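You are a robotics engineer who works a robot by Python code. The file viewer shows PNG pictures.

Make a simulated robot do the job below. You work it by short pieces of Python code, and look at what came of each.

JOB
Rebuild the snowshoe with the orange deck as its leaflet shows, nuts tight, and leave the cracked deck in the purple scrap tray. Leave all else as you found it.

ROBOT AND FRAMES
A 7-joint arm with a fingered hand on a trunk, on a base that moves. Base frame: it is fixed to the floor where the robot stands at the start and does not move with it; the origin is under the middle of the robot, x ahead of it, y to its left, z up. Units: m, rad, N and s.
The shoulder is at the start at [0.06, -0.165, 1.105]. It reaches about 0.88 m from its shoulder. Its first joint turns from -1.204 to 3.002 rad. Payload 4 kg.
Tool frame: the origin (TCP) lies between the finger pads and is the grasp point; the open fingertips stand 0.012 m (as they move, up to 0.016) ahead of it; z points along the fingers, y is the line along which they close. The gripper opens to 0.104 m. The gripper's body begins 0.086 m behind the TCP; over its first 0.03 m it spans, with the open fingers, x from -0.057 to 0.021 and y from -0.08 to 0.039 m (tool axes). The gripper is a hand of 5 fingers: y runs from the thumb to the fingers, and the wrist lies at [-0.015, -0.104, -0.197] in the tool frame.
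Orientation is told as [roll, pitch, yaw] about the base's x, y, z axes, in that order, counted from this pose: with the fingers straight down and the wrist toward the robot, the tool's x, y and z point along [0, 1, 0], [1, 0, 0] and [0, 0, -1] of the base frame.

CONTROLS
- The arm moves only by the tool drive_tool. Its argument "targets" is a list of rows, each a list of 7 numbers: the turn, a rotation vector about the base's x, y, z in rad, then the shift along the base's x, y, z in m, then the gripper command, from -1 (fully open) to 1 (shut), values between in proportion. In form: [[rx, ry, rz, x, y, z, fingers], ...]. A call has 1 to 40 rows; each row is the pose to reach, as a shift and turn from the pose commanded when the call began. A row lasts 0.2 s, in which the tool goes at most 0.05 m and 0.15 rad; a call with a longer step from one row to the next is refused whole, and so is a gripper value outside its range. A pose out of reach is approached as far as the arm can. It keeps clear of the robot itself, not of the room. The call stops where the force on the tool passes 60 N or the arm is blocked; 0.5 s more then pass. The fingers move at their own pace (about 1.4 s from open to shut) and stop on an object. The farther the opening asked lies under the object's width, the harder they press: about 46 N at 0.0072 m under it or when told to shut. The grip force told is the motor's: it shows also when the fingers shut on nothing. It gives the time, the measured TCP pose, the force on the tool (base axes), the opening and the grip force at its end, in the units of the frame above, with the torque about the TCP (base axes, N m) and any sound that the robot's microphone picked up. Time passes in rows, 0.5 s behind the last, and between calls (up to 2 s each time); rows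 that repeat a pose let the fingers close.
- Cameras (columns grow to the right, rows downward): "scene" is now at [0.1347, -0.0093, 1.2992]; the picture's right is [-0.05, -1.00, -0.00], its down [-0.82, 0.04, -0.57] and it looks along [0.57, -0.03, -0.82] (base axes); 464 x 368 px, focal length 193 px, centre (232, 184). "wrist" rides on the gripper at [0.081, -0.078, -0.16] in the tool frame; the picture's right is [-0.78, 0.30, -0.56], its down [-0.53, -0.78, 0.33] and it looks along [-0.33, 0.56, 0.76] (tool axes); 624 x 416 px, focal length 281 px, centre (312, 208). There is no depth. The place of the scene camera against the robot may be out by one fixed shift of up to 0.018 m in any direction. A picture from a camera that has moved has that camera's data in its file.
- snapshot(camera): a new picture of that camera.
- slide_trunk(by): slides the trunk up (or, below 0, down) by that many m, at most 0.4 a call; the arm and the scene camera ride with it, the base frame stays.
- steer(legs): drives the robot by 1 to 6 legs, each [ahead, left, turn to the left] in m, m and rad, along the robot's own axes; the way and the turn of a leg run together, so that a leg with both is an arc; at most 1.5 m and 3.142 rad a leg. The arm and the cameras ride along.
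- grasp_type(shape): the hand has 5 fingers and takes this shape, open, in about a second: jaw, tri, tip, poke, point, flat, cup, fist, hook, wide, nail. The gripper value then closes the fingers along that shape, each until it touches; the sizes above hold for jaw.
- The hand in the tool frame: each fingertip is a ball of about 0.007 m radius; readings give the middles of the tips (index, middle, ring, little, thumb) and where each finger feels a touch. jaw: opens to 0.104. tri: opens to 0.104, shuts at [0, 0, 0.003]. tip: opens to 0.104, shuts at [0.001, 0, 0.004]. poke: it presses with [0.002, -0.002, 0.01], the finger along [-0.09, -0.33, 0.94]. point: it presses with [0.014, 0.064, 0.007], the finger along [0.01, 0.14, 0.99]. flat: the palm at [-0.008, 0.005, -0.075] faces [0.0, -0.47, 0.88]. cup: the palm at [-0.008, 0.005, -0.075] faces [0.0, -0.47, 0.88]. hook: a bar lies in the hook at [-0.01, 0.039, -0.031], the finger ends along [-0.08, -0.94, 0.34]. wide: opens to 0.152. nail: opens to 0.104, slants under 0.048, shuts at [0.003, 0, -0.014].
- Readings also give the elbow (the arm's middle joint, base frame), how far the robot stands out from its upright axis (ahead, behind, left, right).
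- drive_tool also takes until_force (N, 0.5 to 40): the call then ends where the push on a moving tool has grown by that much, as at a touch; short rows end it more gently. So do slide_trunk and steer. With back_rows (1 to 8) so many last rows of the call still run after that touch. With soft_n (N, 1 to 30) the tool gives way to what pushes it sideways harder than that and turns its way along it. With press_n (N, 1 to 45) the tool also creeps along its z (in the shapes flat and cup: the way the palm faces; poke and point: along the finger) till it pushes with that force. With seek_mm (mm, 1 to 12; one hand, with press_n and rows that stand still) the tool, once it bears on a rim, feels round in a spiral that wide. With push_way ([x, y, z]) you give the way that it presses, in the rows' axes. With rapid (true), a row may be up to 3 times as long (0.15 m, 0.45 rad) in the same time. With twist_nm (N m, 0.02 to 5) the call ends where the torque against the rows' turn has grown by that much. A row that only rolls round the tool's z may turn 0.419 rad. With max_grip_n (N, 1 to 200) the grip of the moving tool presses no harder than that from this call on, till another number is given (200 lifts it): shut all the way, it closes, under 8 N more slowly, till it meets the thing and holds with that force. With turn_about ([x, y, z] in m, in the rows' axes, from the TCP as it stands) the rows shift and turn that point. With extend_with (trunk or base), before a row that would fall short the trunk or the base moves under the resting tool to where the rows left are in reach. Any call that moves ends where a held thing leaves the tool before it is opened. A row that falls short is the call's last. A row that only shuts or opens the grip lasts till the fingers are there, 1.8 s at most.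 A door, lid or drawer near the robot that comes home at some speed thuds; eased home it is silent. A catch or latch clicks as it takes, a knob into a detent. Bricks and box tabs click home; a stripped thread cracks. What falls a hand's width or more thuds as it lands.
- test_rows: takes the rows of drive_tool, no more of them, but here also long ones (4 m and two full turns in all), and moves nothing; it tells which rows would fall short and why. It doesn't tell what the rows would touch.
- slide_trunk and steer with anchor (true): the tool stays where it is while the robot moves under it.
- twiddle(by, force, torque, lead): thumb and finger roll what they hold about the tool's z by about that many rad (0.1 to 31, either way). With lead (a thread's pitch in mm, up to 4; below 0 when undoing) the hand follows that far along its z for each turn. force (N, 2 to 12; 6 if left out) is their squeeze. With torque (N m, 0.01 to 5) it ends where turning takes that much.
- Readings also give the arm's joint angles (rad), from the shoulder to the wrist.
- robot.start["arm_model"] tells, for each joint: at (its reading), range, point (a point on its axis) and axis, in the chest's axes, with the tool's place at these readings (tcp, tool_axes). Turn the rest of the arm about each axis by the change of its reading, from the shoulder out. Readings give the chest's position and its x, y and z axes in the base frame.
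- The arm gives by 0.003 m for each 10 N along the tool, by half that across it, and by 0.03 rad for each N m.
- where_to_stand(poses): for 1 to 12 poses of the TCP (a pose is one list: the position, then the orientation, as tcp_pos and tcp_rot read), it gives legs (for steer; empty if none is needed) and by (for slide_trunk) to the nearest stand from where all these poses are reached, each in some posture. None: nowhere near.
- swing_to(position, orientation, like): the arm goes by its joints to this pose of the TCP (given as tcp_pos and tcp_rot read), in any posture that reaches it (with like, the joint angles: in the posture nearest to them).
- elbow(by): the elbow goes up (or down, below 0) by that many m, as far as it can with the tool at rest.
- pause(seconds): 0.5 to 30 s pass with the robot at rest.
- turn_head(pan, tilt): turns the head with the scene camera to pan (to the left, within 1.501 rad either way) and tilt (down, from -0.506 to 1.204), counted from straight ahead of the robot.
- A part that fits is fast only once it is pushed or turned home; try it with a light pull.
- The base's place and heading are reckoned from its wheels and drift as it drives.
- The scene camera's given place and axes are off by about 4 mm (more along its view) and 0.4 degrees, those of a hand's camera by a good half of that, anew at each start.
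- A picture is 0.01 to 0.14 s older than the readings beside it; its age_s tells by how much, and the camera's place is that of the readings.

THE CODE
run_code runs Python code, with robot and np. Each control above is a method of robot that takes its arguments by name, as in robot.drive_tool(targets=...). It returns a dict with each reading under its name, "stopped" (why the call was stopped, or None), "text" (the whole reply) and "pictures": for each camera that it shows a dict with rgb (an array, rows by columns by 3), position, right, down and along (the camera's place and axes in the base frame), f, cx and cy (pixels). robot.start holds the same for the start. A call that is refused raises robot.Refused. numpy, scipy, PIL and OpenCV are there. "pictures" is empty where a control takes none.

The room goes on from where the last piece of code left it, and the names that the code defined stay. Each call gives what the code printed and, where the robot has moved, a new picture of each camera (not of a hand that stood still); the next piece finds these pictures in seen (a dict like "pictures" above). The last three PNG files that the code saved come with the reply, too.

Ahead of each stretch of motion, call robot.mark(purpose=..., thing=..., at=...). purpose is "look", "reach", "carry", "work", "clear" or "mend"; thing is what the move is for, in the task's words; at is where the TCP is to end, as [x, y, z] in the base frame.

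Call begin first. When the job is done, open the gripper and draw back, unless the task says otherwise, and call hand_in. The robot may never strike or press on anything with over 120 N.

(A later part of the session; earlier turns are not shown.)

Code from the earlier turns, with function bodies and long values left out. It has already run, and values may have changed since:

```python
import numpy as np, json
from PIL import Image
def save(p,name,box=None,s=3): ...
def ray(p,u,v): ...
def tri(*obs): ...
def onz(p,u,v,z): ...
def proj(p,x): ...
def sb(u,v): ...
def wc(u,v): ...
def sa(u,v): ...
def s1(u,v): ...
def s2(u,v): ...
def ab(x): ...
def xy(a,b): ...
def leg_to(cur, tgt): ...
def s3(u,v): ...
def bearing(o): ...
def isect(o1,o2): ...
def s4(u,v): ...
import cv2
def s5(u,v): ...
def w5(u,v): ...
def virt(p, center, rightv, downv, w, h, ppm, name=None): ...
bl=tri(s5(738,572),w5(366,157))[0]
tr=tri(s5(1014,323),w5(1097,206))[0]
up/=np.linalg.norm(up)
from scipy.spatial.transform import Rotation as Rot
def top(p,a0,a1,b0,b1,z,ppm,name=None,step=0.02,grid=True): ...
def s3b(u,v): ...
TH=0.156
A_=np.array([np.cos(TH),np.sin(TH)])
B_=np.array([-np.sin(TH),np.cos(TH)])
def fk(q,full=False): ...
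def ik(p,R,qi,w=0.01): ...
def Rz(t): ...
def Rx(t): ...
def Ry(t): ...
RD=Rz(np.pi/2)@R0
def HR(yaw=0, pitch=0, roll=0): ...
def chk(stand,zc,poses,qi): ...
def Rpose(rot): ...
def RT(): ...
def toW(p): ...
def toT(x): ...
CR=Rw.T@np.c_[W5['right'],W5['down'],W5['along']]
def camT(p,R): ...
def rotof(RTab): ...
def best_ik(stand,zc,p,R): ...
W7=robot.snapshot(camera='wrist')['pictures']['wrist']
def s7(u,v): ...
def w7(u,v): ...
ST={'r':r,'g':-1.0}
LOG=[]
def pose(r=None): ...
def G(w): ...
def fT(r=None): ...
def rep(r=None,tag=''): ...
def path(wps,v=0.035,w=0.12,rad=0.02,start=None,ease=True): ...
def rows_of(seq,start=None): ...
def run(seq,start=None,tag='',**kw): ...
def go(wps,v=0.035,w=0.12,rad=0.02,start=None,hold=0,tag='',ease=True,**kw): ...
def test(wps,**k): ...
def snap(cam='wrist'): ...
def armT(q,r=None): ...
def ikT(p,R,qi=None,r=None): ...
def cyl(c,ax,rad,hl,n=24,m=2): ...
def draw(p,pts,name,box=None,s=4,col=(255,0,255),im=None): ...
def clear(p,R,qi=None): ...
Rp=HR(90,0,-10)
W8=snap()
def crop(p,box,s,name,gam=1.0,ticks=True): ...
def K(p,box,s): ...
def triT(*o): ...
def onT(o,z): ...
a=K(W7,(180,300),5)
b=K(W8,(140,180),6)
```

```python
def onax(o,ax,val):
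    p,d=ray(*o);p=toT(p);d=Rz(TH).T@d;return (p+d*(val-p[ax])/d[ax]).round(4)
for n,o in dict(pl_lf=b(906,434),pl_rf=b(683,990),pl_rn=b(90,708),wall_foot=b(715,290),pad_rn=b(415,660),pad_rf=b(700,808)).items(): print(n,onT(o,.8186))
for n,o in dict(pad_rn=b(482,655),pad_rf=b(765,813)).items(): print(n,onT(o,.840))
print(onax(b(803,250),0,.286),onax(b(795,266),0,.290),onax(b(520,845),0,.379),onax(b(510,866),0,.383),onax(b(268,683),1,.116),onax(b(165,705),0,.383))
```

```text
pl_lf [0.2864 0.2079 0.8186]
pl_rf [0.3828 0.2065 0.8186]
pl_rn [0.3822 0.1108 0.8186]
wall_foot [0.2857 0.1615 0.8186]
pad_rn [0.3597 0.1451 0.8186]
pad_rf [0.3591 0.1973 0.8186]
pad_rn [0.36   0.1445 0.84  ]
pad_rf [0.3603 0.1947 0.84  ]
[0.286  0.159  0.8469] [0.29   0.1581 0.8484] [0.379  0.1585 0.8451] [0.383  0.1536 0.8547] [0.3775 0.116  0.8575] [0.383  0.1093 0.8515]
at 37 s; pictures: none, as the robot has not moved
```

```python
PH=np.array([.3345,.177,.835])
go([([.3345,.177,.875],Rp,G(.066)),(PH,Rp,None)],v=.02,rad=.01,hold=1)
go([(PH,Rp,1.0)],max_grip_n=25)
print(ST['r']['text'])
W9=snap();crop(W9,(180,140,420,380),5,'a.png',0.6);
```

```text
p [0.3352 0.1783 0.8362] ypr [ 90.4  -0.1 -10. ] F [ 1.4 -1.2  5. ] M [-0.1   0.22  0.08] w 0.0649 gf 0.1 {'time_s': 38.5, 'touch': [[0.0129, 0.0423, 0.0115], None, None, None, None], "joints allow a turn about the tool's z of": [2.618, -2.443]}
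 p [0.3328 0.1772 0.8354] ypr [89.9  0.3 -9.9] F [-1.5  0.4  7.2] M [-0.05  0.3  -0.06] w 0.055 gf 0.1 {'time_s': 39.4, 'touch': [[0.0122, 0.0374, 0.0111], None, None, None, [0.0, -0.0302, 0.003]], "joints allow a turn about the tool's z of": [2.443, -2.443]}
time_s: 39.4
tcp_pos: [0.7022, -0.1279, 0.8354]
tcp_rot: [-0.172, -0.006, -2.987]
ft_force: [-1.5, 0.2, 7.2]
moment: [-0.1, 0.29, -0.06]
width: 0.055
grip_force: 0.1
shape: tri
fingertips: [[0.0087, 0.0359, 0.0041], [-0.0085, 0.0297, 0.0035], [-0.0237, -0.0064, -0.055], [-0.0371, -0.0081, -0.0627], [0.0006, -0.0381, 0.0031]]
touch: [[0.0122, 0.0374, 0.0111], -, -, -, [0.0, -0.0302, 0.003]]
joint angles: [0.48, 0.735, -0.7, 1.576, 1.388, -1.117, -1.248]
elbow: [0.9943, -0.3918, 1.0549]
joints allow a turn about the tool's z of: [2.443, -2.443]
trunk travel left (down, up): [-0.775, 0.135]
robot x, y, heading: [0.6471, -0.6468, 1.732]
stands out: [0.552, 0.24, 0.24, 0.467]
chest position: [0.65, -0.6444, 1.2793]
chest axes: [[-0.1647, 0.9863, -0.0015], [-0.9863, -0.1647, 0.0024], [0.0021, 0.0018, 1.0]]
head pan, tilt: [-0.248, 0.901]
at 40 s; pictures: scene, wrist, a.png
```

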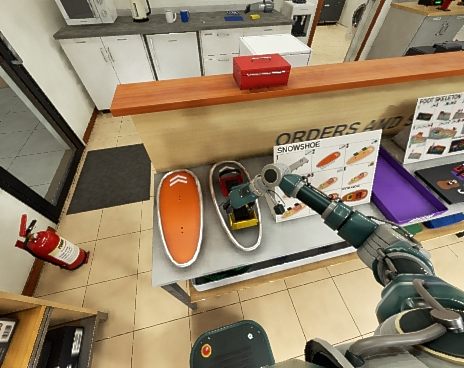

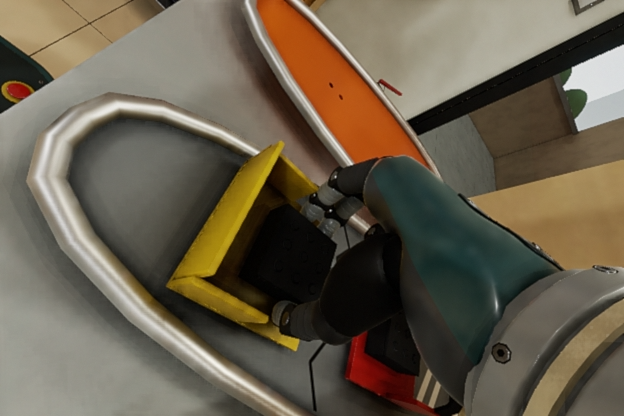

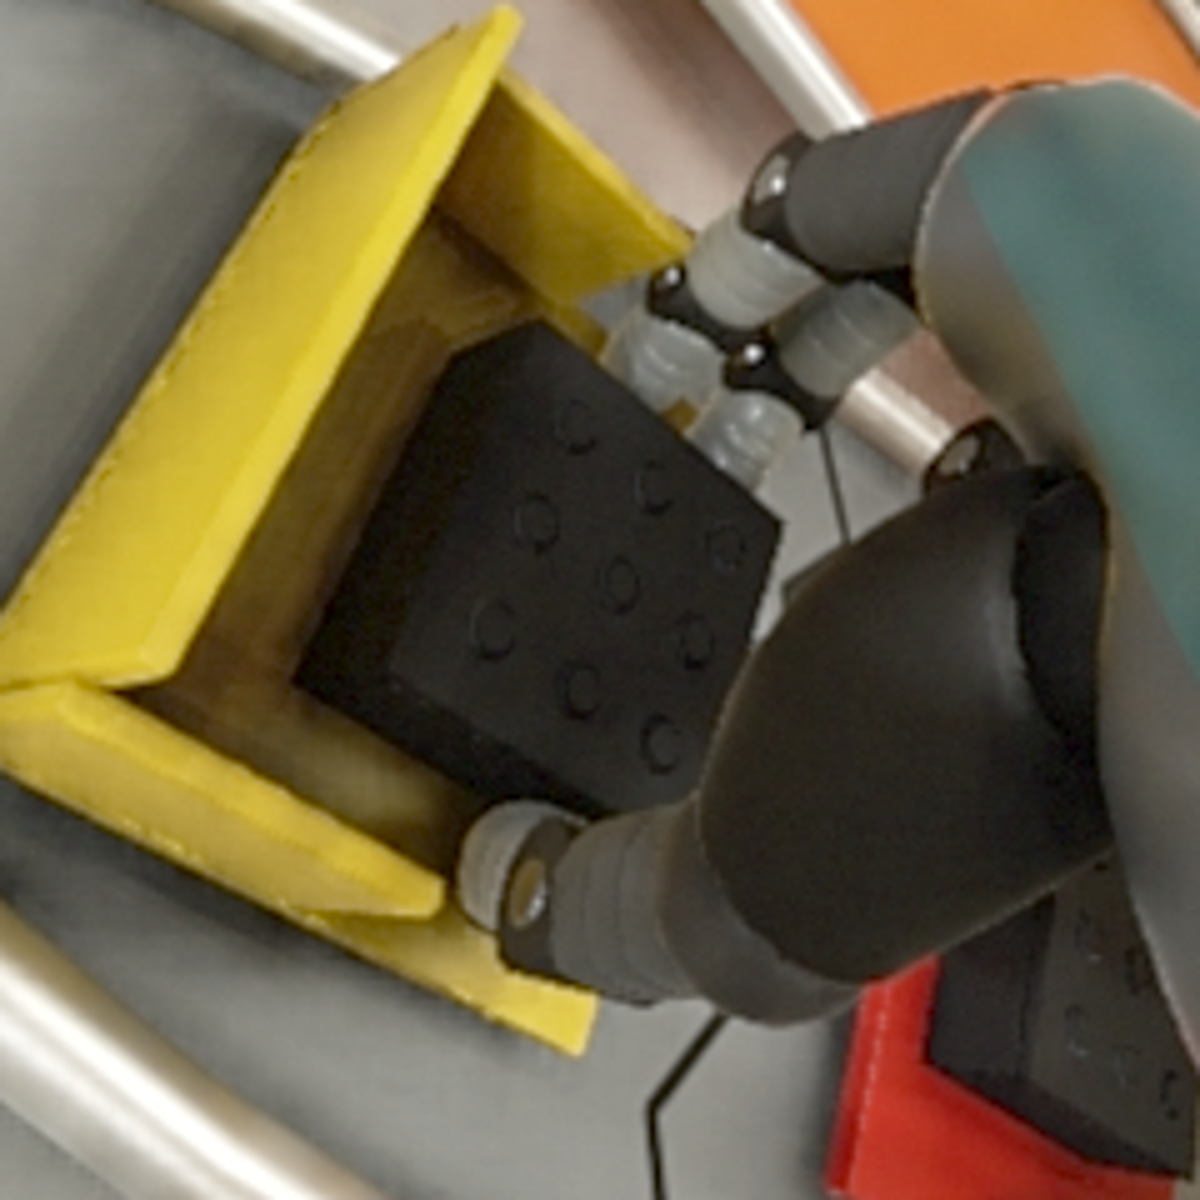

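```python
p,R=pose()
go([(p+[.002,0,.003],Rp,1.0)],hold=2,max_grip_n=25)
print(ST['r']['fingertips'])
```

```text
p [0.3361 0.1778 0.8358] ypr [ 89.9   0.1 -10.2] F [-1.4  0.9  3.3] M [-0.03  0.17 -0.04] w 0.0456 gf 25.1 {'time_s': 40.9, 'mean force': [-1.57, 0.29, 2.96], 'touch': [[0.0094, 0.0262, 0.0054], [-0.0081, 0.0244, 0.0041], None, None, [-0.0004, -0.0281, 0.0033]], "joints allow a turn about the tool's z of": [2.618, -2.618]}
[[0.0077, 0.0293, 0.0038], [-0.009, 0.0279, 0.0043], [-0.0246, -0.0068, -0.058], [-0.0354, -0.0084, -0.0636], [-0.0004, -0.0326, 0.003]]
at 41 s; pictures: scene, wrist
```

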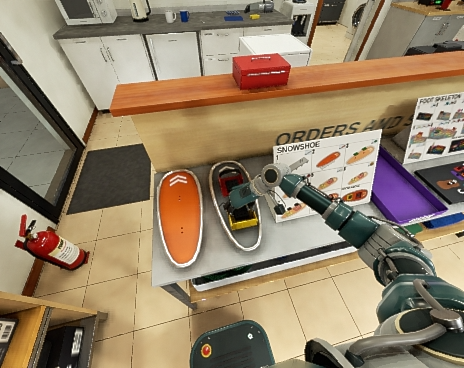

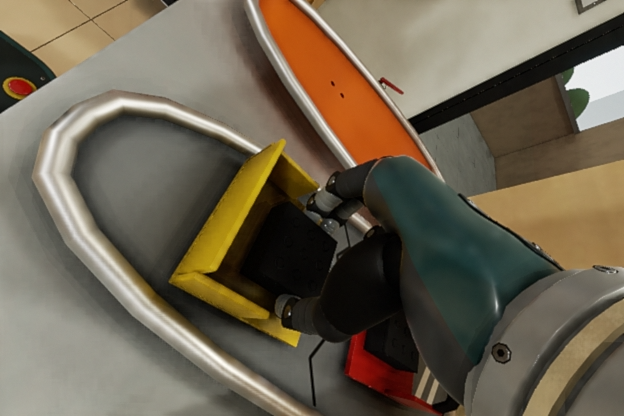

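```python
W10=snap()
HOME={'padH':(pose(),ST['r'])}
p,R=pose()
robot.mark(purpose="carry",thing="black pad of the heel",at=toW([.80,.05,.80]).tolist())
go([(p+[0,0,.012],None,None)],v=.003,until_force=22)
```

```text
p [0.3358 0.1771 0.8467] ypr [ 89.9  -0.3 -10.1] F [ 0.5  0.3 -1. ] M [ 0.01 -0.   -0.01] w 0.0407 gf 25.4 {'time_s': 42.4, 'touch': [[0.0079, 0.0247, 0.004], [-0.008, 0.0227, 0.0041], None, None, [0.0001, -0.0294, 0.0032]], "joints allow a turn about the tool's z of": [2.618, -2.618], 'heard': 'pop'}
at 42 s; pictures: scene, wrist
```

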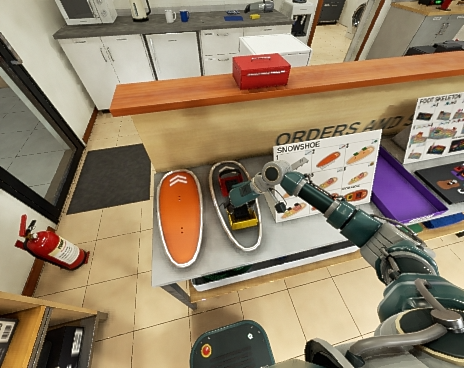

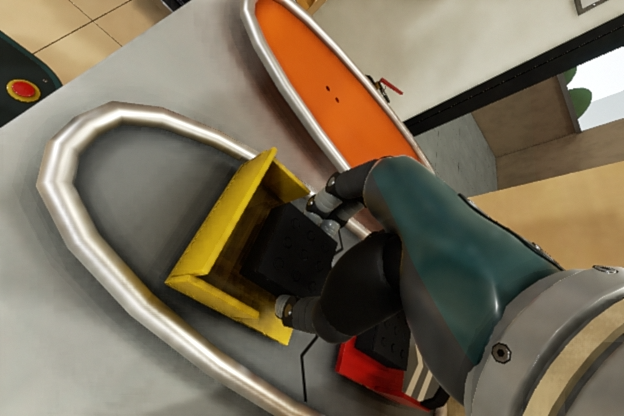

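```python
W11=snap()
p,R=pose()
Rpk=HR(0,0,-10)
wps=[(p+[0,0,.052],None,None),([.42,.05,.90],HR(68,0,-10),None),([.72,.04,.87],HR(10,0,-10),None),([.825,.045,.815],Rpk,None)]
test(wps)
qi=None
for pp,RR,g in path(wps)[::2]:
    c_=clear(pp,RR,qi);qi=c_['q'];print(pp.round(3),c_)
```

```text
every row is in reach
fingertips at the last pose, as now bent (base frame): [[1.198, -0.156, 0.811], [1.215, -0.155, 0.814], [1.223, -0.185, 0.885], [1.234, -0.184, 0.892], [1.215, -0.215, 0.814]]
[0.336 0.177 0.86 ] {'err': np.float64(0.0), 'leaf': np.float64(0.034), 'slab': np.float64(0.191), 'q': [0.5, 0.77, -0.69, 1.63, 1.39, -1.15, -1.2], 'm': np.float64(0.86)}
[0.351 0.154 0.899] {'err': np.float64(0.0), 'leaf': np.float64(0.073), 'slab': np.float64(0.2), 'q': [0.45, 0.88, -0.63, 1.8, 1.4, -1.14, -1.05], 'm': np.float64(0.71)}
[0.388 0.098 0.9  ] {'err': np.float64(0.0), 'leaf': np.float64(0.109), 'slab': np.float64(0.268), 'q': [0.2, 1.11, -0.53, 2.01, 1.38, -0.93, -0.88], 'm': np.float64(0.5)}
[0.429 0.052 0.899] {'err': np.float64(0.0), 'leaf': np.float64(0.157), 'slab': np.float64(0.329), 'q': [-0.02, 1.42, -0.53, 2.14, 1.37, -0.57, -0.68], 'm': np.float64(0.37)}
[0.494 0.048 0.893] {'err': np.float64(0.0), 'leaf': np.float64(0.168), 'slab': np.float64(0.349), 'q': [-0.07, 1.63, -0.65, 2.1, 1.38, -0.27, -0.51], 'm': np.float64(0.42)}
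[0.56  0.045 0.886] {'err': np.float64(0.0), 'leaf': np.float64(0.176), 'slab': np.float64(0.361), 'q': [0.02, 1.72, -0.84, 2.01, 1.28, -0.1, -0.25], 'm': np.float64(0.5)}
[0.626 0.043 0.879] {'err': np.float64(0.0), 'leaf': np.float64(0.182), 'slab': np.float64(0.37), 'q': [0.32, 1.73, -1.17, 1.91, 1.12, -0.06, 0.04], 'm': np.float64(0.6)}
[0.692 0.041 0.873] {'err': np.float64(0.0), 'leaf': np.float64(0.185), 'slab': np.float64(0.377), 'q': [0.57, 1.73, -1.42, 1.78, 1.01, -0.06, 0.27], 'm': np.float64(0.73)}
[0.754 0.042 0.852] {'err': np.float64(0.0001), 'leaf': np.float64(0.174), 'slab': np.float64(0.385), 'q': [0.21, 1.68, -1.13, 1.59, 0.99, 0.02, 0.44], 'm': np.float64(0.88)}
[0.813 0.044 0.821] {'err': np.float64(0.0001), 'leaf': np.float64(0.155), 'slab': np.float64(0.396), 'q': [0.32, 1.56, -1.24, 1.32, 0.01, 0.11, 1.44], 'm': np.float64(1.0)}
at 42 s; pictures: scene, wrist
```

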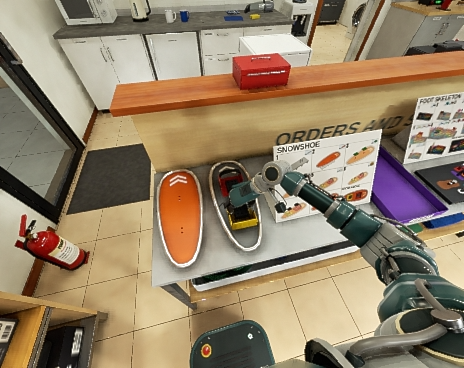

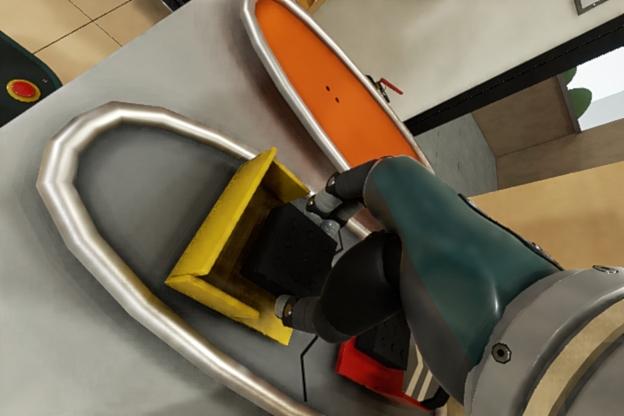

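```python
Rpk=HR(45,0,-10)
wps=[(p+[0,0,.052],None,None),([.42,.06,.90],HR(75,0,-10),None),([.72,.05,.865],HR(50,0,-10),None),([.79,.05,.812],Rpk,None)]
qi=None
for pp,RR,g in path(wps)[::4]:
    c_=clear(pp,RR,qi);qi=c_['q'];print(pp.round(3),c_)
go(wps,v=.04)
print(ST['r']['joint angles'])
p,R=pose()
go([([.79,.05,.785],Rpk,None)],v=.003,until_force=3,ease=False)
```

```text
[0.336 0.177 0.86 ] {'err': np.float64(0.0), 'leaf': np.float64(0.034), 'slab': np.float64(0.191), 'q': [0.5, 0.76, -0.68, 1.63, 1.39, -1.15, -1.2], 'm': np.float64(0.86)}
[0.39  0.101 0.9  ] {'err': np.float64(0.0), 'leaf': np.float64(0.103), 'slab': np.float64(0.26), 'q': [0.23, 1.1, -0.54, 1.98, 1.45, -0.97, -0.98], 'm': np.float64(0.54)}
[0.5   0.057 0.891] {'err': np.float64(0.0), 'leaf': np.float64(0.146), 'slab': np.float64(0.332), 'q': [0.05, 1.55, -0.67, 1.97, 1.92, -0.48, -1.24], 'm': np.float64(0.54)}
[0.63  0.053 0.875] {'err': np.float64(0.0), 'leaf': np.float64(0.151), 'slab': np.float64(0.341), 'q': [0.15, 1.65, -0.92, 1.68, 2.62, -0.49, -1.86], 'm': np.float64(0.24)}
[0.753 0.05  0.84 ] {'err': np.float64(0.0), 'leaf': np.float64(0.144), 'slab': np.float64(0.365), 'q': [0.05, 1.52, -0.82, 1.22, 2.8, -0.7, -2.04], 'm': np.float64(0.06)}
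 p [0.7895 0.0502 0.8125] ypr [45.2 -0.5 -9.9] F [ 0.1  0.4 -0.2] M [ 0.02 -0.03  0.01] w 0.0404 gf 25.1 {'time_s': 47.0, 'touch': [[0.008, 0.0231, 0.0038], [-0.0092, 0.0241, 0.0036], None, None, [-0.0008, -0.0292, 0.0025]], "joints allow a turn about the tool's z of": [1.222, -1.571]}
[0.002, 1.382, -0.649, 1.014, 2.623, -0.801, -1.974]
 p [0.7893 0.0478 0.7936] ypr [44.6  0.2 -9.8] F [0.3 0.4 1.7] M [-0.02 -0.02  0.01] w 0.0404 gf 24.9 {'stopped': "stopped in row 10: the force on the tool changed by as much as was asked; the commanded pose now lies on the row's line, as far along as the tool got", 'time_s': 49.4, 'touch': [[0.0085, 0.024, 0.0038], [-0.0085, 0.0225, 0.0041], None, None, [-0.0001, -0.0295, 0.0031]], "joints allow a turn about the tool's z of": [1.222, -1.396], 'stopped in row 10': "the force on the tool changed by as much as was asked; the commanded pose now lies on the row's line, as far along as the tool got"}
at 49 s; pictures: scene, wrist
```

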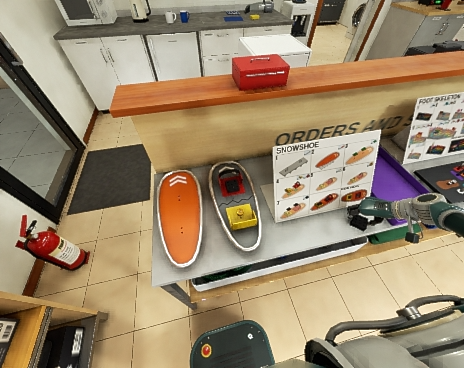

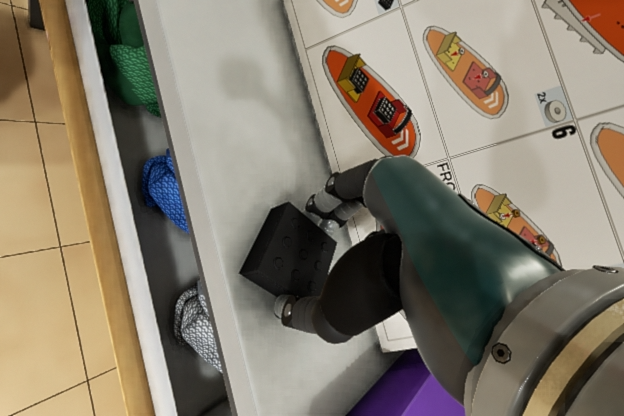

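```python
def rep(r=None,tag=''):
    r=r or ST['r'];p,R=pose(r);e=Rot.from_matrix(R@RD.T).as_euler('yxz',degrees=True)
    extra={k:(v[:150] if isinstance(v,str) else v) for k,v in r.items() if k not in ('text','pictures','tcp_pos','tcp_rot','ft_force','moment','width','grip_force','shape','fingertips','joint angles','elbow','trunk travel left (down, up)','robot x, y, heading','stands out','chest position','chest axes','head pan, tilt','time_s',"joints allow a turn about the tool's z of") and v is not None and not k.startswith('stopped in')}
    print(tag,'p',p.round(4),'ypr',e[::-1].round(1),'F',fT(r),'M',(Rz(TH).T@np.array(r['moment'])).round(2),'w',r['width'],'gf',r['grip_force'],'q',np.round(r['joint angles'],2).tolist(),extra)
PARK={'padH':(pose(),ST['r'])}
W12=snap();S12=snap('scene')
virt(W12,(bl+tr)/2,np.r_[A_,0],-up,.44,.34,3200,'a.png');
crop(S12,(190,150,290,260),10,'b.png',.8)
p,R=pose()
Rt=HR(-90,0,-10)
wps=[(p+[0,0,.05],None,None),([.55,.03,.90],HR(25,0,-10),None),([.38,.12,.94],HR(-20,0,-10),None),([.336,.27,.94],Rt,None)]
test(wps)
qi=None
for pp,RR,g in path(wps)[::2]:
    c_=clear(pp,RR,qi);qi=c_['q'];print(pp.round(3),c_)
```

```text
every row is in reach
fingertips at the last pose, as now bent (base frame): [[0.719, -0.023, 0.934], [0.72, -0.038, 0.937], [0.69, -0.048, 1.008], [0.691, -0.059, 1.015], [0.66, -0.04, 0.936]]
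[0.789 0.048 0.808] {'err': np.float64(0.0), 'leaf': np.float64(0.132), 'slab': np.float64(0.381), 'q': [-0.07, 1.32, -0.49, 0.97, 2.52, -0.84, -1.95], 'm': np.float64(0.34)}
[0.758 0.046 0.851] {'err': np.float64(0.0), 'leaf': np.float64(0.158), 'slab': np.float64(0.371), 'q': [-0.73, 1.39, 0.16, 1.28, 2.44, -0.7, -1.74], 'm': np.float64(0.42)}
[0.692 0.041 0.867] {'err': np.float64(0.0), 'leaf': np.float64(0.173), 'slab': np.float64(0.374), 'q': [-1.09, 1.3, 0.56, 1.63, 2.03, -0.52, -1.26], 'm': np.float64(0.06)}
[0.625 0.036 0.882] {'err': np.float64(0.0), 'leaf': np.float64(0.189), 'slab': np.float64(0.375), 'q': [-1.07, 1.19, 0.59, 1.91, 1.43, -0.52, -0.62], 'm': np.float64(0.08)}
[0.559 0.032 0.898] {'err': np.float64(0.0), 'leaf': np.float64(0.202), 'slab': np.float64(0.376), 'q': [-0.87, 1.05, 0.47, 2.15, 0.96, -0.72, -0.16], 'm': np.float64(0.28)}
[0.506 0.053 0.91 ] {'err': np.float64(0.0), 'leaf': np.float64(0.193), 'slab': np.float64(0.354), 'q': [-0.51, 0.89, 0.21, 2.28, 0.58, -1.07, 0.21], 'm': np.float64(0.23)}
[0.455 0.08  0.922] {'err': np.float64(0.0), 'leaf': np.float64(0.177), 'slab': np.float64(0.324), 'q': [-0.19, 0.68, -0.06, 2.32, 0.27, -1.43, 0.42], 'm': np.float64(0.19)}
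[0.405 0.107 0.934] {'err': np.float64(0.0), 'leaf': np.float64(0.174), 'slab': np.float64(0.292), 'q': [0.06, 0.47, -0.27, 2.27, -0.02, -1.73, 0.57], 'm': np.float64(0.24)}
[0.376 0.135 0.94 ] {'err': np.float64(0.0), 'leaf': np.float64(0.172), 'slab': np.float64(0.244), 'q': [0.22, 0.31, -0.38, 2.14, -0.23, -1.9, 0.7], 'm': np.float64(0.11)}
[0.367 0.163 0.94 ] {'err': np.float64(0.0), 'leaf': np.float64(0.16), 'slab': np.float64(0.187), 'q': [0.29, 0.12, -0.33, 1.97, -0.46, -1.95, 0.73], 'm': np.float64(0.06)}
[0.359 0.192 0.94 ] {'err': np.float64(0.0), 'leaf': np.float64(0.152), 'slab': np.float64(0.129), 'q': [0.38, -0.07, -0.23, 1.77, -0.69, -1.95, 0.8], 'm': np.float64(0.06)}
[0.35  0.221 0.94 ] {'err': np.float64(0.0), 'leaf': np.float64(0.149), 'slab': np.float64(0.079), 'q': [0.5, -0.2, -0.12, 1.55, -0.86, -1.95, 0.94], 'm': np.float64(0.06)}
[0.342 0.25  0.94 ] {'err': np.float64(0.0), 'leaf': np.float64(0.152), 'slab': np.float64(0.047), 'q': [0.66, -0.3, 0.02, 1.29, -0.99, -1.95, 1.15], 'm': np.float64(0.06)}
[0.336 0.27  0.94 ] {'err': np.float64(0.0), 'leaf': np.float64(0.159), 'slab': np.float64(0.039), 'q': [0.79, -0.34, 0.15, 1.07, -1.06, -1.95, 1.33], 'm': np.float64(0.06)}
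at 49 s; pictures: scene, wrist, a.png, b.png
```

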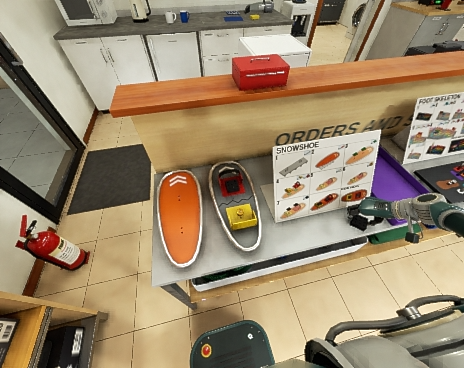

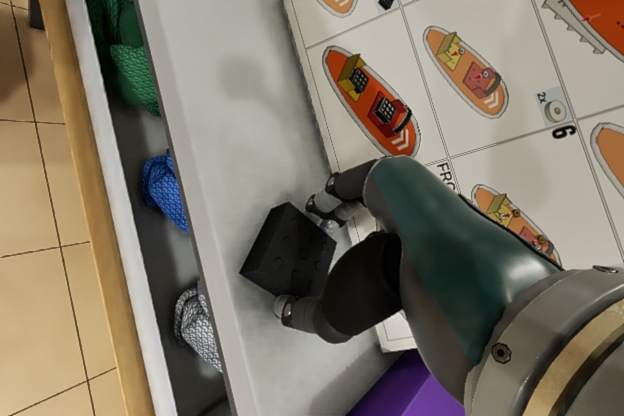

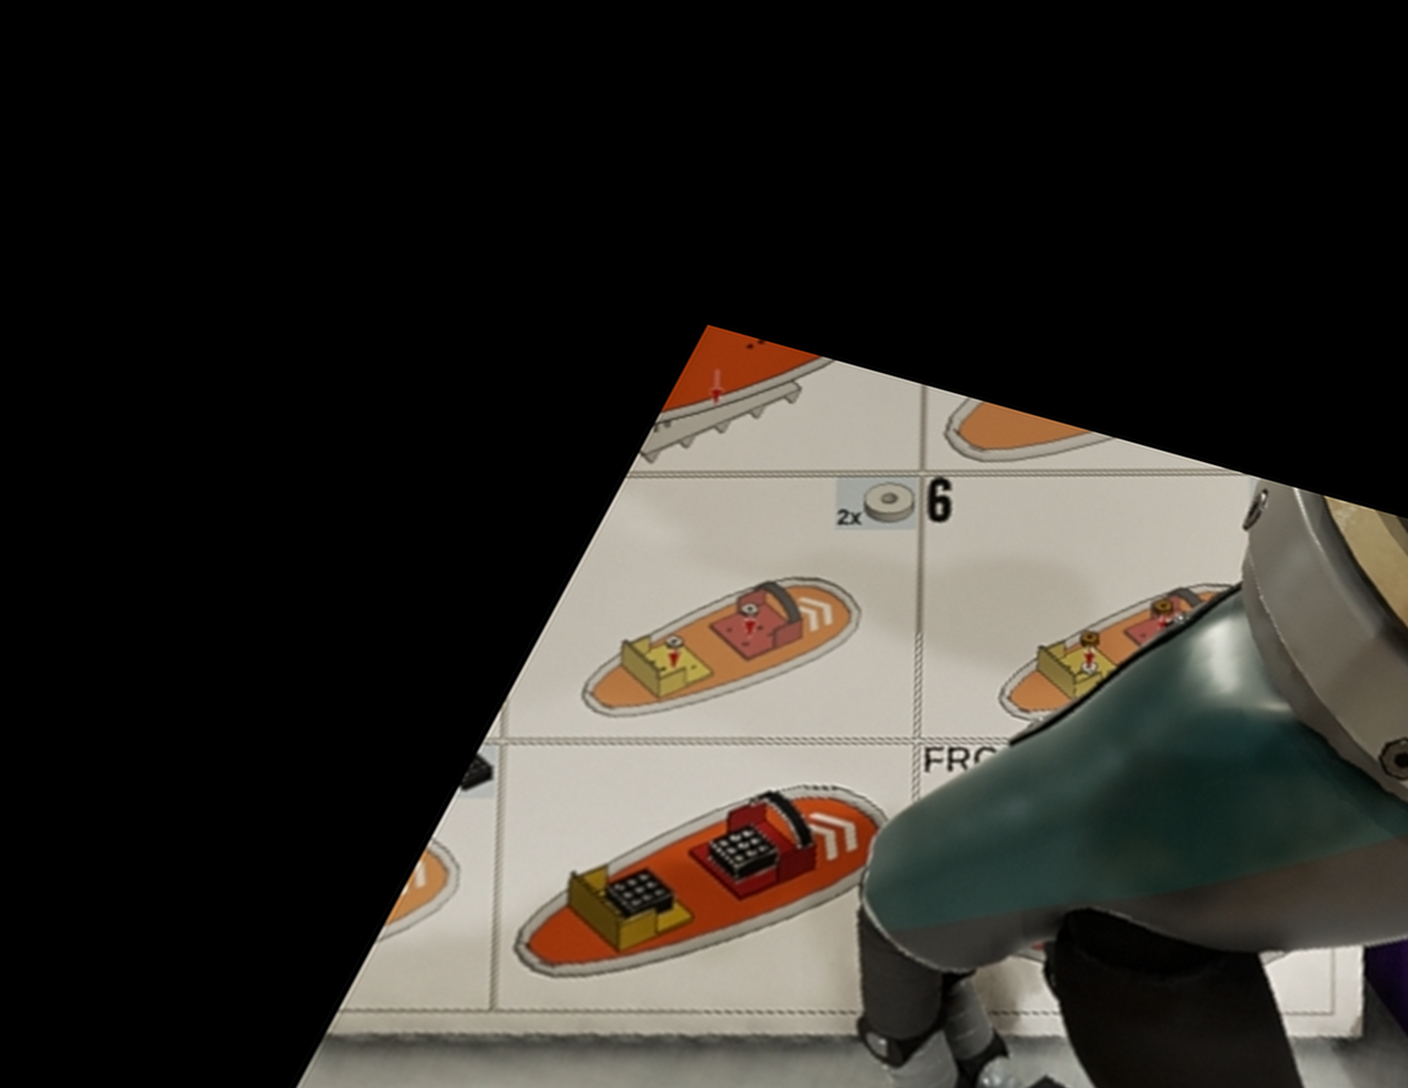

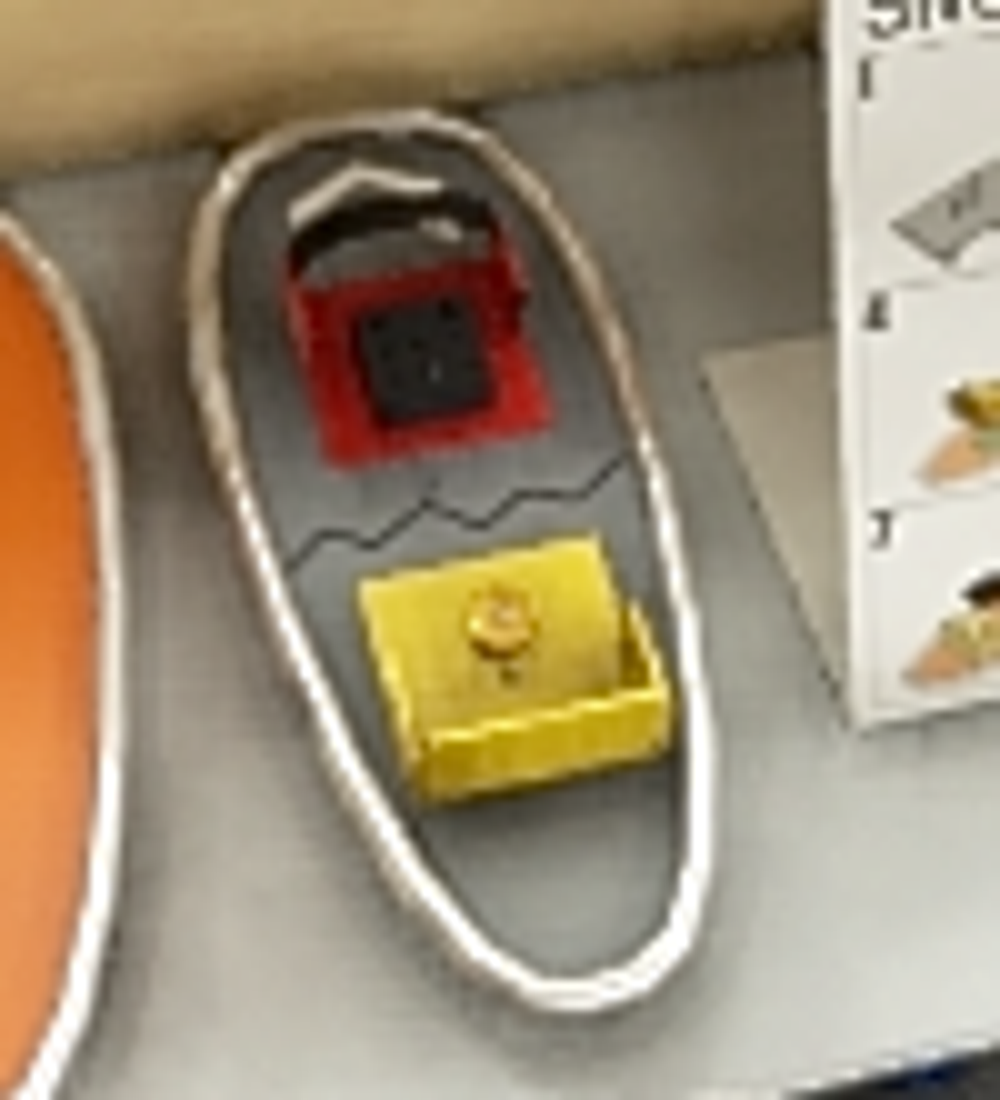

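```python
robot.mark(purpose="clear",thing="black pad of the heel",at=toW(p+[0,0,.04]).tolist())
go([(p,R,G(.066))],hold=1)
Rt=HR(-90,0,5)
robot.mark(purpose="reach",thing="black pad on the toe binding",at=toW([.337,.294,.838]).tolist())
wps=[(p+[0,0,.045],None,None),([.56,.05,.885],HR(15,0,-5),None),([.39,.15,.905],HR(-45,0,0),None),([.337,.285,.895],Rt,None)]
test(wps)
go(wps,v=.04,w=.135)
W13=snap();crop(W13,(140,130,440,400),4,'a.png',0.6);
```

```text
p [0.7899 0.0482 0.7928] ypr [44.6  0.3 -9.8] F [-1.3 -0.3  0.6] M [ 0.01 -0.01 -0.01] w 0.0663 gf 0.2 q [-0.04, 1.28, -0.5, 0.94, 2.5, -0.84, -1.96] {'mean force': [-0.01, 0.05, 0.64]}
every row is in reach
fingertips at the last pose, as now bent (base frame): [[0.729, -0.005, 0.892], [0.731, -0.021, 0.891], [0.689, -0.05, 0.95], [0.689, -0.061, 0.954], [0.65, -0.026, 0.892]]
 p [0.3375 0.2863 0.897 ] ypr [-89.8   0.1   4.6] F [0.7 0.2 1.1] M [ 0.01  0.04 -0.01] w 0.0662 gf 0.0 q [0.67, -0.03, -0.37, 1.21, -0.47, -1.94, 1.74] {}
at 57 s; pictures: scene, wrist, a.png
```

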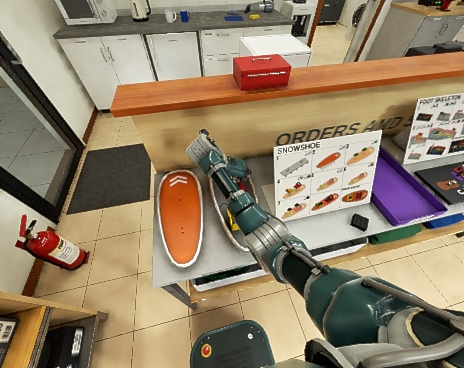

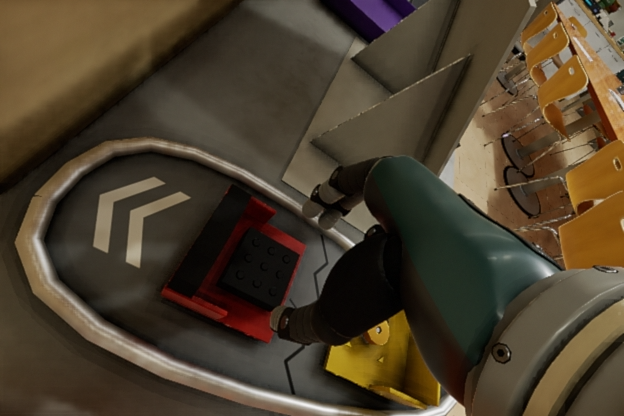

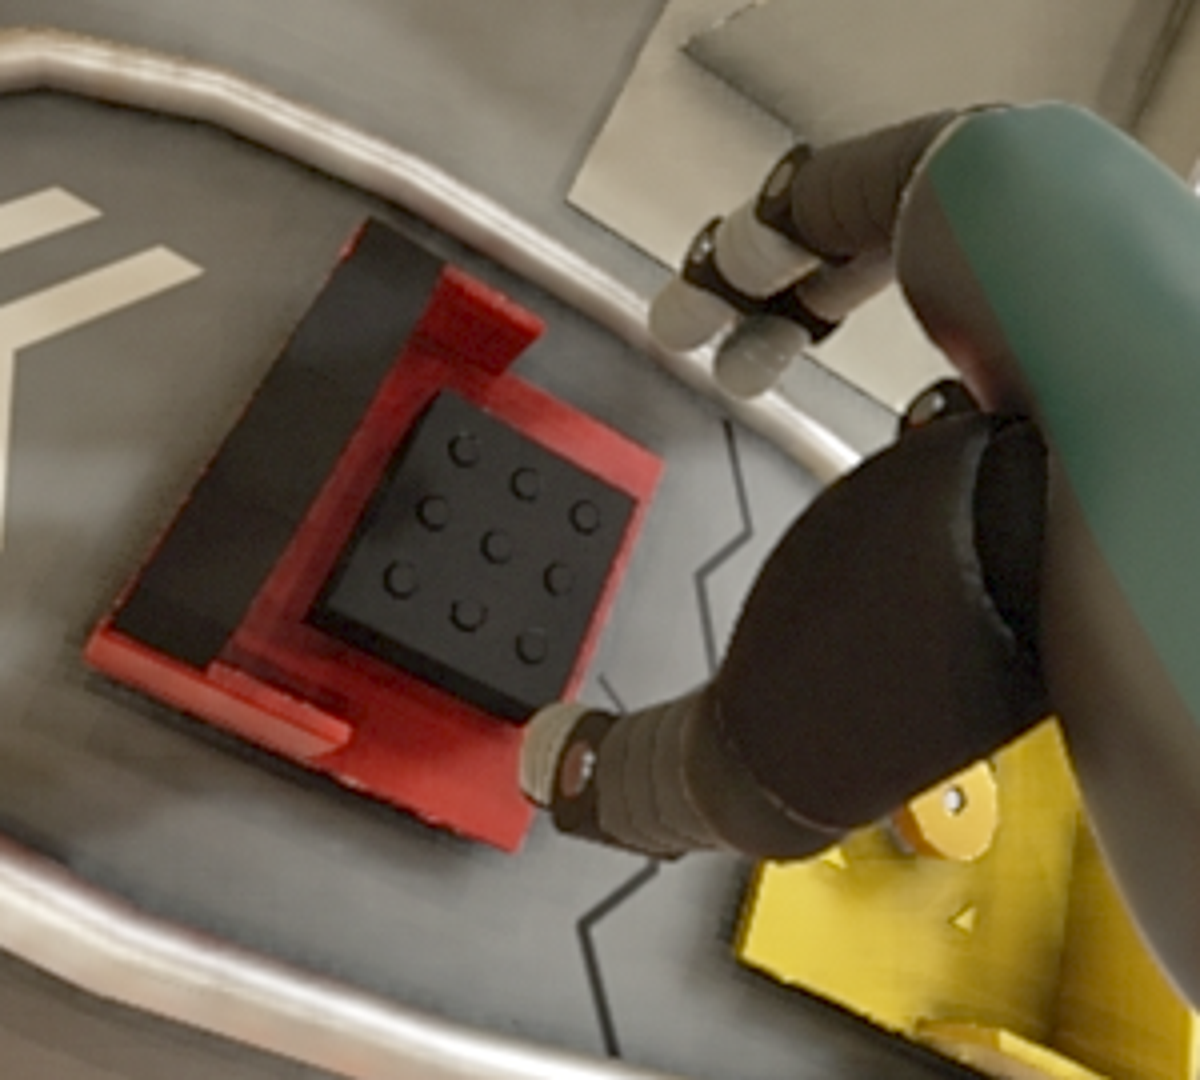

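```python
print(ST['r']['elbow'],toT(ST['r']['elbow']))
ims=[top(p,0.24,0.43,0.19,0.45,0.811,2400,step=0.02) for p in (W7,W8,W11,W13)]
def hcat(ims,name):
    W=sum(i.width for i in ims);H=max(i.height for i in ims);o=Image.new('RGB',(W,H));x=0
    for i in ims:o.paste(i,(x,0));x+=i.width
    o.save(name)
hcat([i.point(lambda v:255*(v/255)**.6) for i in ims],'a.png')
```

```text
[0.7456, -0.3403, 1.0277] [ 0.3426527  -0.03931469  1.0277    ]
at 57 s; pictures: a.png
```

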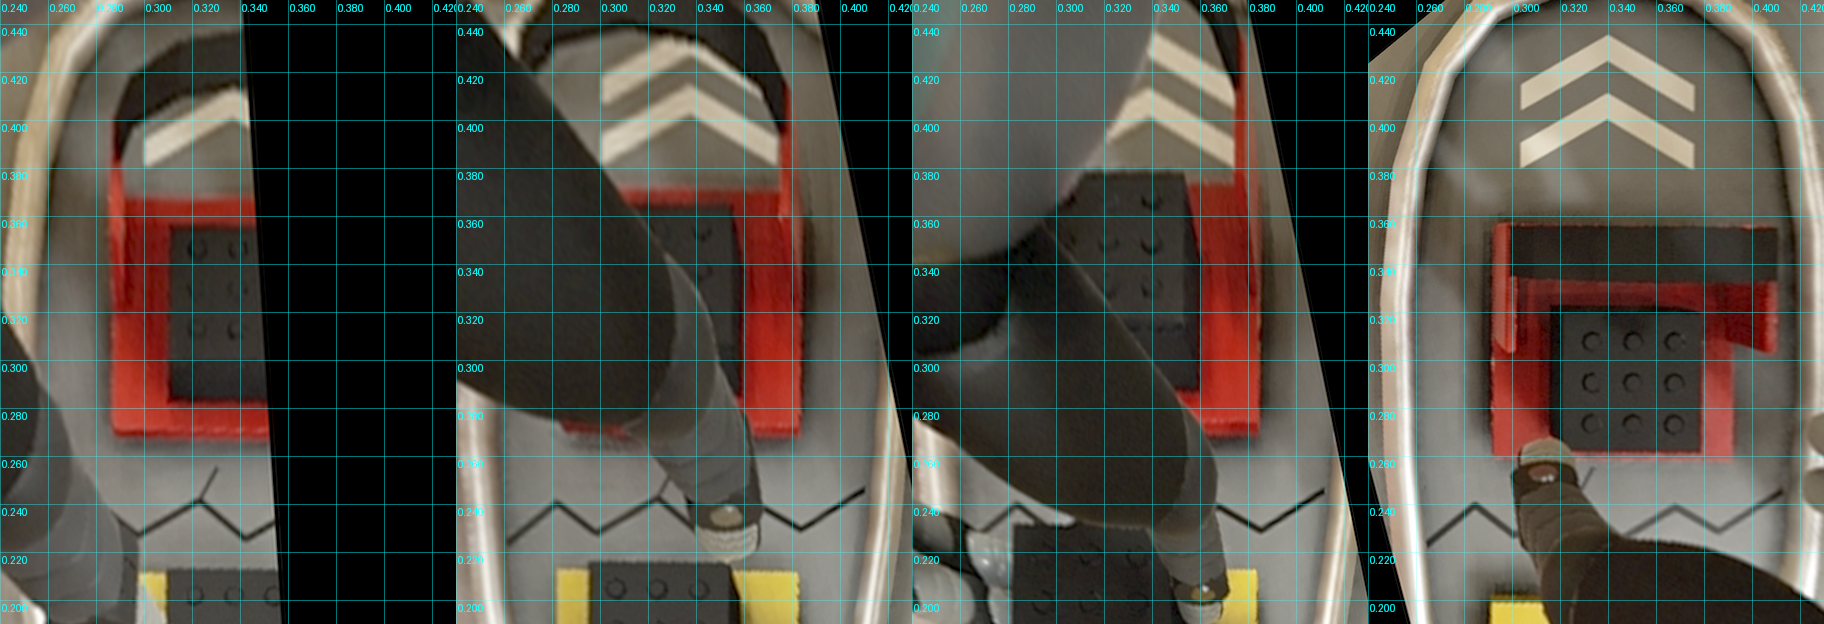

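```python
def patch(p,c,half,ppm=5000):
    im=virt(p,toW(c),np.r_[A_,0],-np.r_[B_,0],2*half,2*half,ppm);g=cv2.cvtColor(im,cv2.COLOR_RGB2GRAY).astype('float32');return np.log(g+8)
def match(ref,p,c,half=.007,srch=.006,ppm=5000):
    T=patch(ref,c,half,ppm);I=patch(p,c,half+srch,ppm);M=cv2.matchTemplate(I,T,cv2.TM_CCOEFF_NORMED)
    _,mx,_,(x,y)=cv2.minMaxLoc(M);o=np.array([x-(M.shape[1]-1)/2,-(y-(M.shape[0]-1)/2),0])/ppm
    return mx,proj(p,toW(np.array(c)+o)),o
PICS=dict(W7=W7,W8=W8,W9=W9,W10=W10,W11=W11,W13=W13)
OBS={}
def addfeat(name,c,ref,others,th=.85,**k):
    o={ref:proj(PICS[ref],toW(c))}
    for n in others:
        mx,uv,off=match(PICS[ref],PICS[n],c,**k);print(name,n,round(mx,2),(off*1000).round(1)[:2],end=' | ')
        if mx>th:o[n]=uv
    print();OBS.setdefault(name,{}).update(o)
addfeat('U1',(.283,.239,.811),'W8',['W13'])
addfeat('D1',(.299,.229,.811),'W8',['W7'],half=.004)
addfeat('U2',(.323,.241,.811),'W8',['W7'],half=.005)
addfeat('D3',(.384,.231,.811),'W8',['W9','W10','W11','W13'])
addfeat('chL',(.304,.386,.811),'W13',['W7','W8'],half=.009)
addfeat('chA',(.340,.405,.811),'W13',['W8','W9','W10','W11'],half=.009)
addfeat('chR',(.368,.386,.811),'W13',['W8','W9','W10','W11'],half=.009)
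h=onT(w7(565,412),.811);addfeat('o4',h,'W7',['W8','W9','W10','W11'],half=.006,srch=.008,th=.7)
h=onT(w7(586,422),.811);addfeat('o3',h,'W7',['W8','W9','W10','W11'],half=.006,srch=.008,th=.7)
h=onT(b(713,569),.842);addfeat('hp',h,'W8',['W7','W9'],half=.018,srch=.005,th=.4)
h=onT(b(683,990),.82);addfeat('ypl',h,'W8',['W9','W10','W11'],half=.006,srch=.005,th=.8)
h=onT(a(768,277),.82);addfeat('rpl',h,'W7',['W13'],half=.006,srch=.008,th=.8)
h=onT(w7(410,218),.78);addfeat('tc',h,'W7',['W8'],half=.012,srch=.01,th=.6)
ims=[]
for p_ in (W7,W8,W13):
    P_,R_=p_['pose'];ft=np.array(p_['r']['fingertips'])
    ims.append(draw(p_,[P_+R_@f for f in ft[[0,1,4]]],'b.png',(290,160,370,240),7))
hcat(ims,'b.png')
```

```text
U1 W13 0.98 [ 2.6 -0.8] | 
D1 W7 0.85 [-1. -1.] | 
U2 W7 0.99 [-1. -1.] | 
D3 W9 0.99 [ 1.  -2.2] | D3 W10 0.99 [ 0.6 -0. ] | D3 W11 0.99 [ 1.6 -0.4] | D3 W13 0.97 [ 2.2 -0.8] | 
chL W7 0.83 [-2.4  0.4] | chL W8 0.77 [-5.2 -0.2] | 
chA W8 0.95 [-2.2  2.8] | chA W9 0.7 [ 5.4 -3.6] | chA W10 0.69 [4.8 0.6] | chA W11 0.96 [-1.   1.6] | 
chR W8 0.94 [-2.4  2.2] | chR W9 0.98 [-2.8 -0. ] | chR W10 0.98 [-3.4  4.2] | chR W11 0.98 [-1.8  1.6] | 
o4 W8 0.99 [5.8 0.8] | o4 W9 0.46 [-4. -4.] | o4 W10 0.98 [ 8. -0.] | o4 W11 0.58 [ 8. -0.] | 
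o3 W8 0.95 [4.8 0.4] | o3 W9 0.3 [8. 8.] | o3 W10 0.99 [ 8.  -0.2] | o3 W11 0.64 [ 8.  -0.4] | 
hp W7 0.74 [-0.6 -0.8] | hp W9 0.35 [ 0.8 -1.2] | 
ypl W9 0.98 [ 0.8 -1.6] | ypl W10 0.98 [0.4 0.2] | ypl W11 0.98 [ 1.6 -0.2] | 
rpl W13 0.54 [ 8.  -6.2] | 
tc W8 0.69 [1.2 1. ] |
at 57 s; pictures: b.png
```

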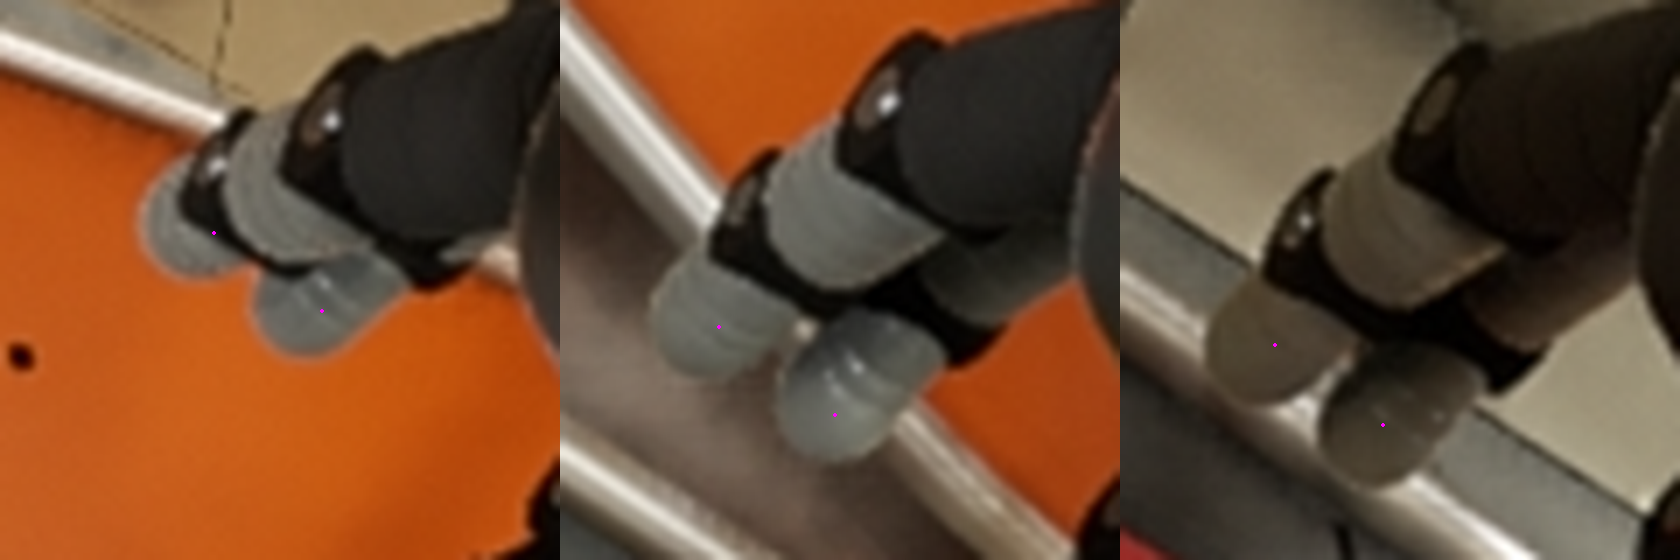

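```python
for n in ('o4','o3'): OBS.pop(n)
h=onT(w7(565,412),.803);addfeat('o4',h,'W7',['W8','W9','W10','W11'],half=.006,srch=.006,th=.85)
h=onT(w7(586,422),.803);addfeat('o3',h,'W7',['W8','W9','W10','W11'],half=.006,srch=.006,th=.85)
OBS.pop('rpl');OBS.pop('chL')
TIPS=[('W7',0,193,225),('W7',1,305,303),('W8',0,145,322),('W8',1,272,406),('W13',0,142,348),('W13',1,258,428)]
TIPO=[(np.array(PICS[n]['r']['fingertips'][i]),np.array([290+u/7,160+v/7])) for n,i,u,v in TIPS]
# nominal camera in the tool frame: mean over pictures
def camtool(p):
    P_,R_=p['pose'];Rw=Rz(TH)@R_;return Rw.T@(p['position']-toW(P_)),Rw.T@np.c_[p['right'],p['down'],p['along']]
for n,p_ in PICS.items():
    cp_,cr_=camtool(p_);print(n,cp_.round(4),Rot.from_matrix(CR.T@cr_).as_rotvec().round(4))
```

```text
o4 W8 0.99 [0.8 0.6] | o4 W9 0.99 [ 2.4 -1.2] | o4 W10 0.99 [-0.8  0.6] | o4 W11 0.99 [2.  0.4] | 
o3 W8 0.95 [0.  0.4] | o3 W9 0.97 [ 2.2 -1. ] | o3 W10 0.99 [-0.8  0.8] | o3 W11 0.98 [1.8 0.2] | 
W7 [ 0.0825 -0.0774 -0.1595] [-0.0025  0.0002  0.001 ]
W8 [ 0.0812 -0.077  -0.1605] [-0.0039 -0.0015  0.0003]
W9 [ 0.0814 -0.0779 -0.1599] [-0.0033 -0.0004  0.0029]
W10 [ 0.0811 -0.0765 -0.1618] [-0.0049 -0.0017  0.0013]
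W11 [ 0.0812 -0.0781 -0.1607] [-0.0036 -0.0021  0.0006]
W13 [ 0.0801 -0.0783 -0.1593] [-0.002  -0.0023  0.0023]
at 57 s; pictures: none, as the robot has not moved
```

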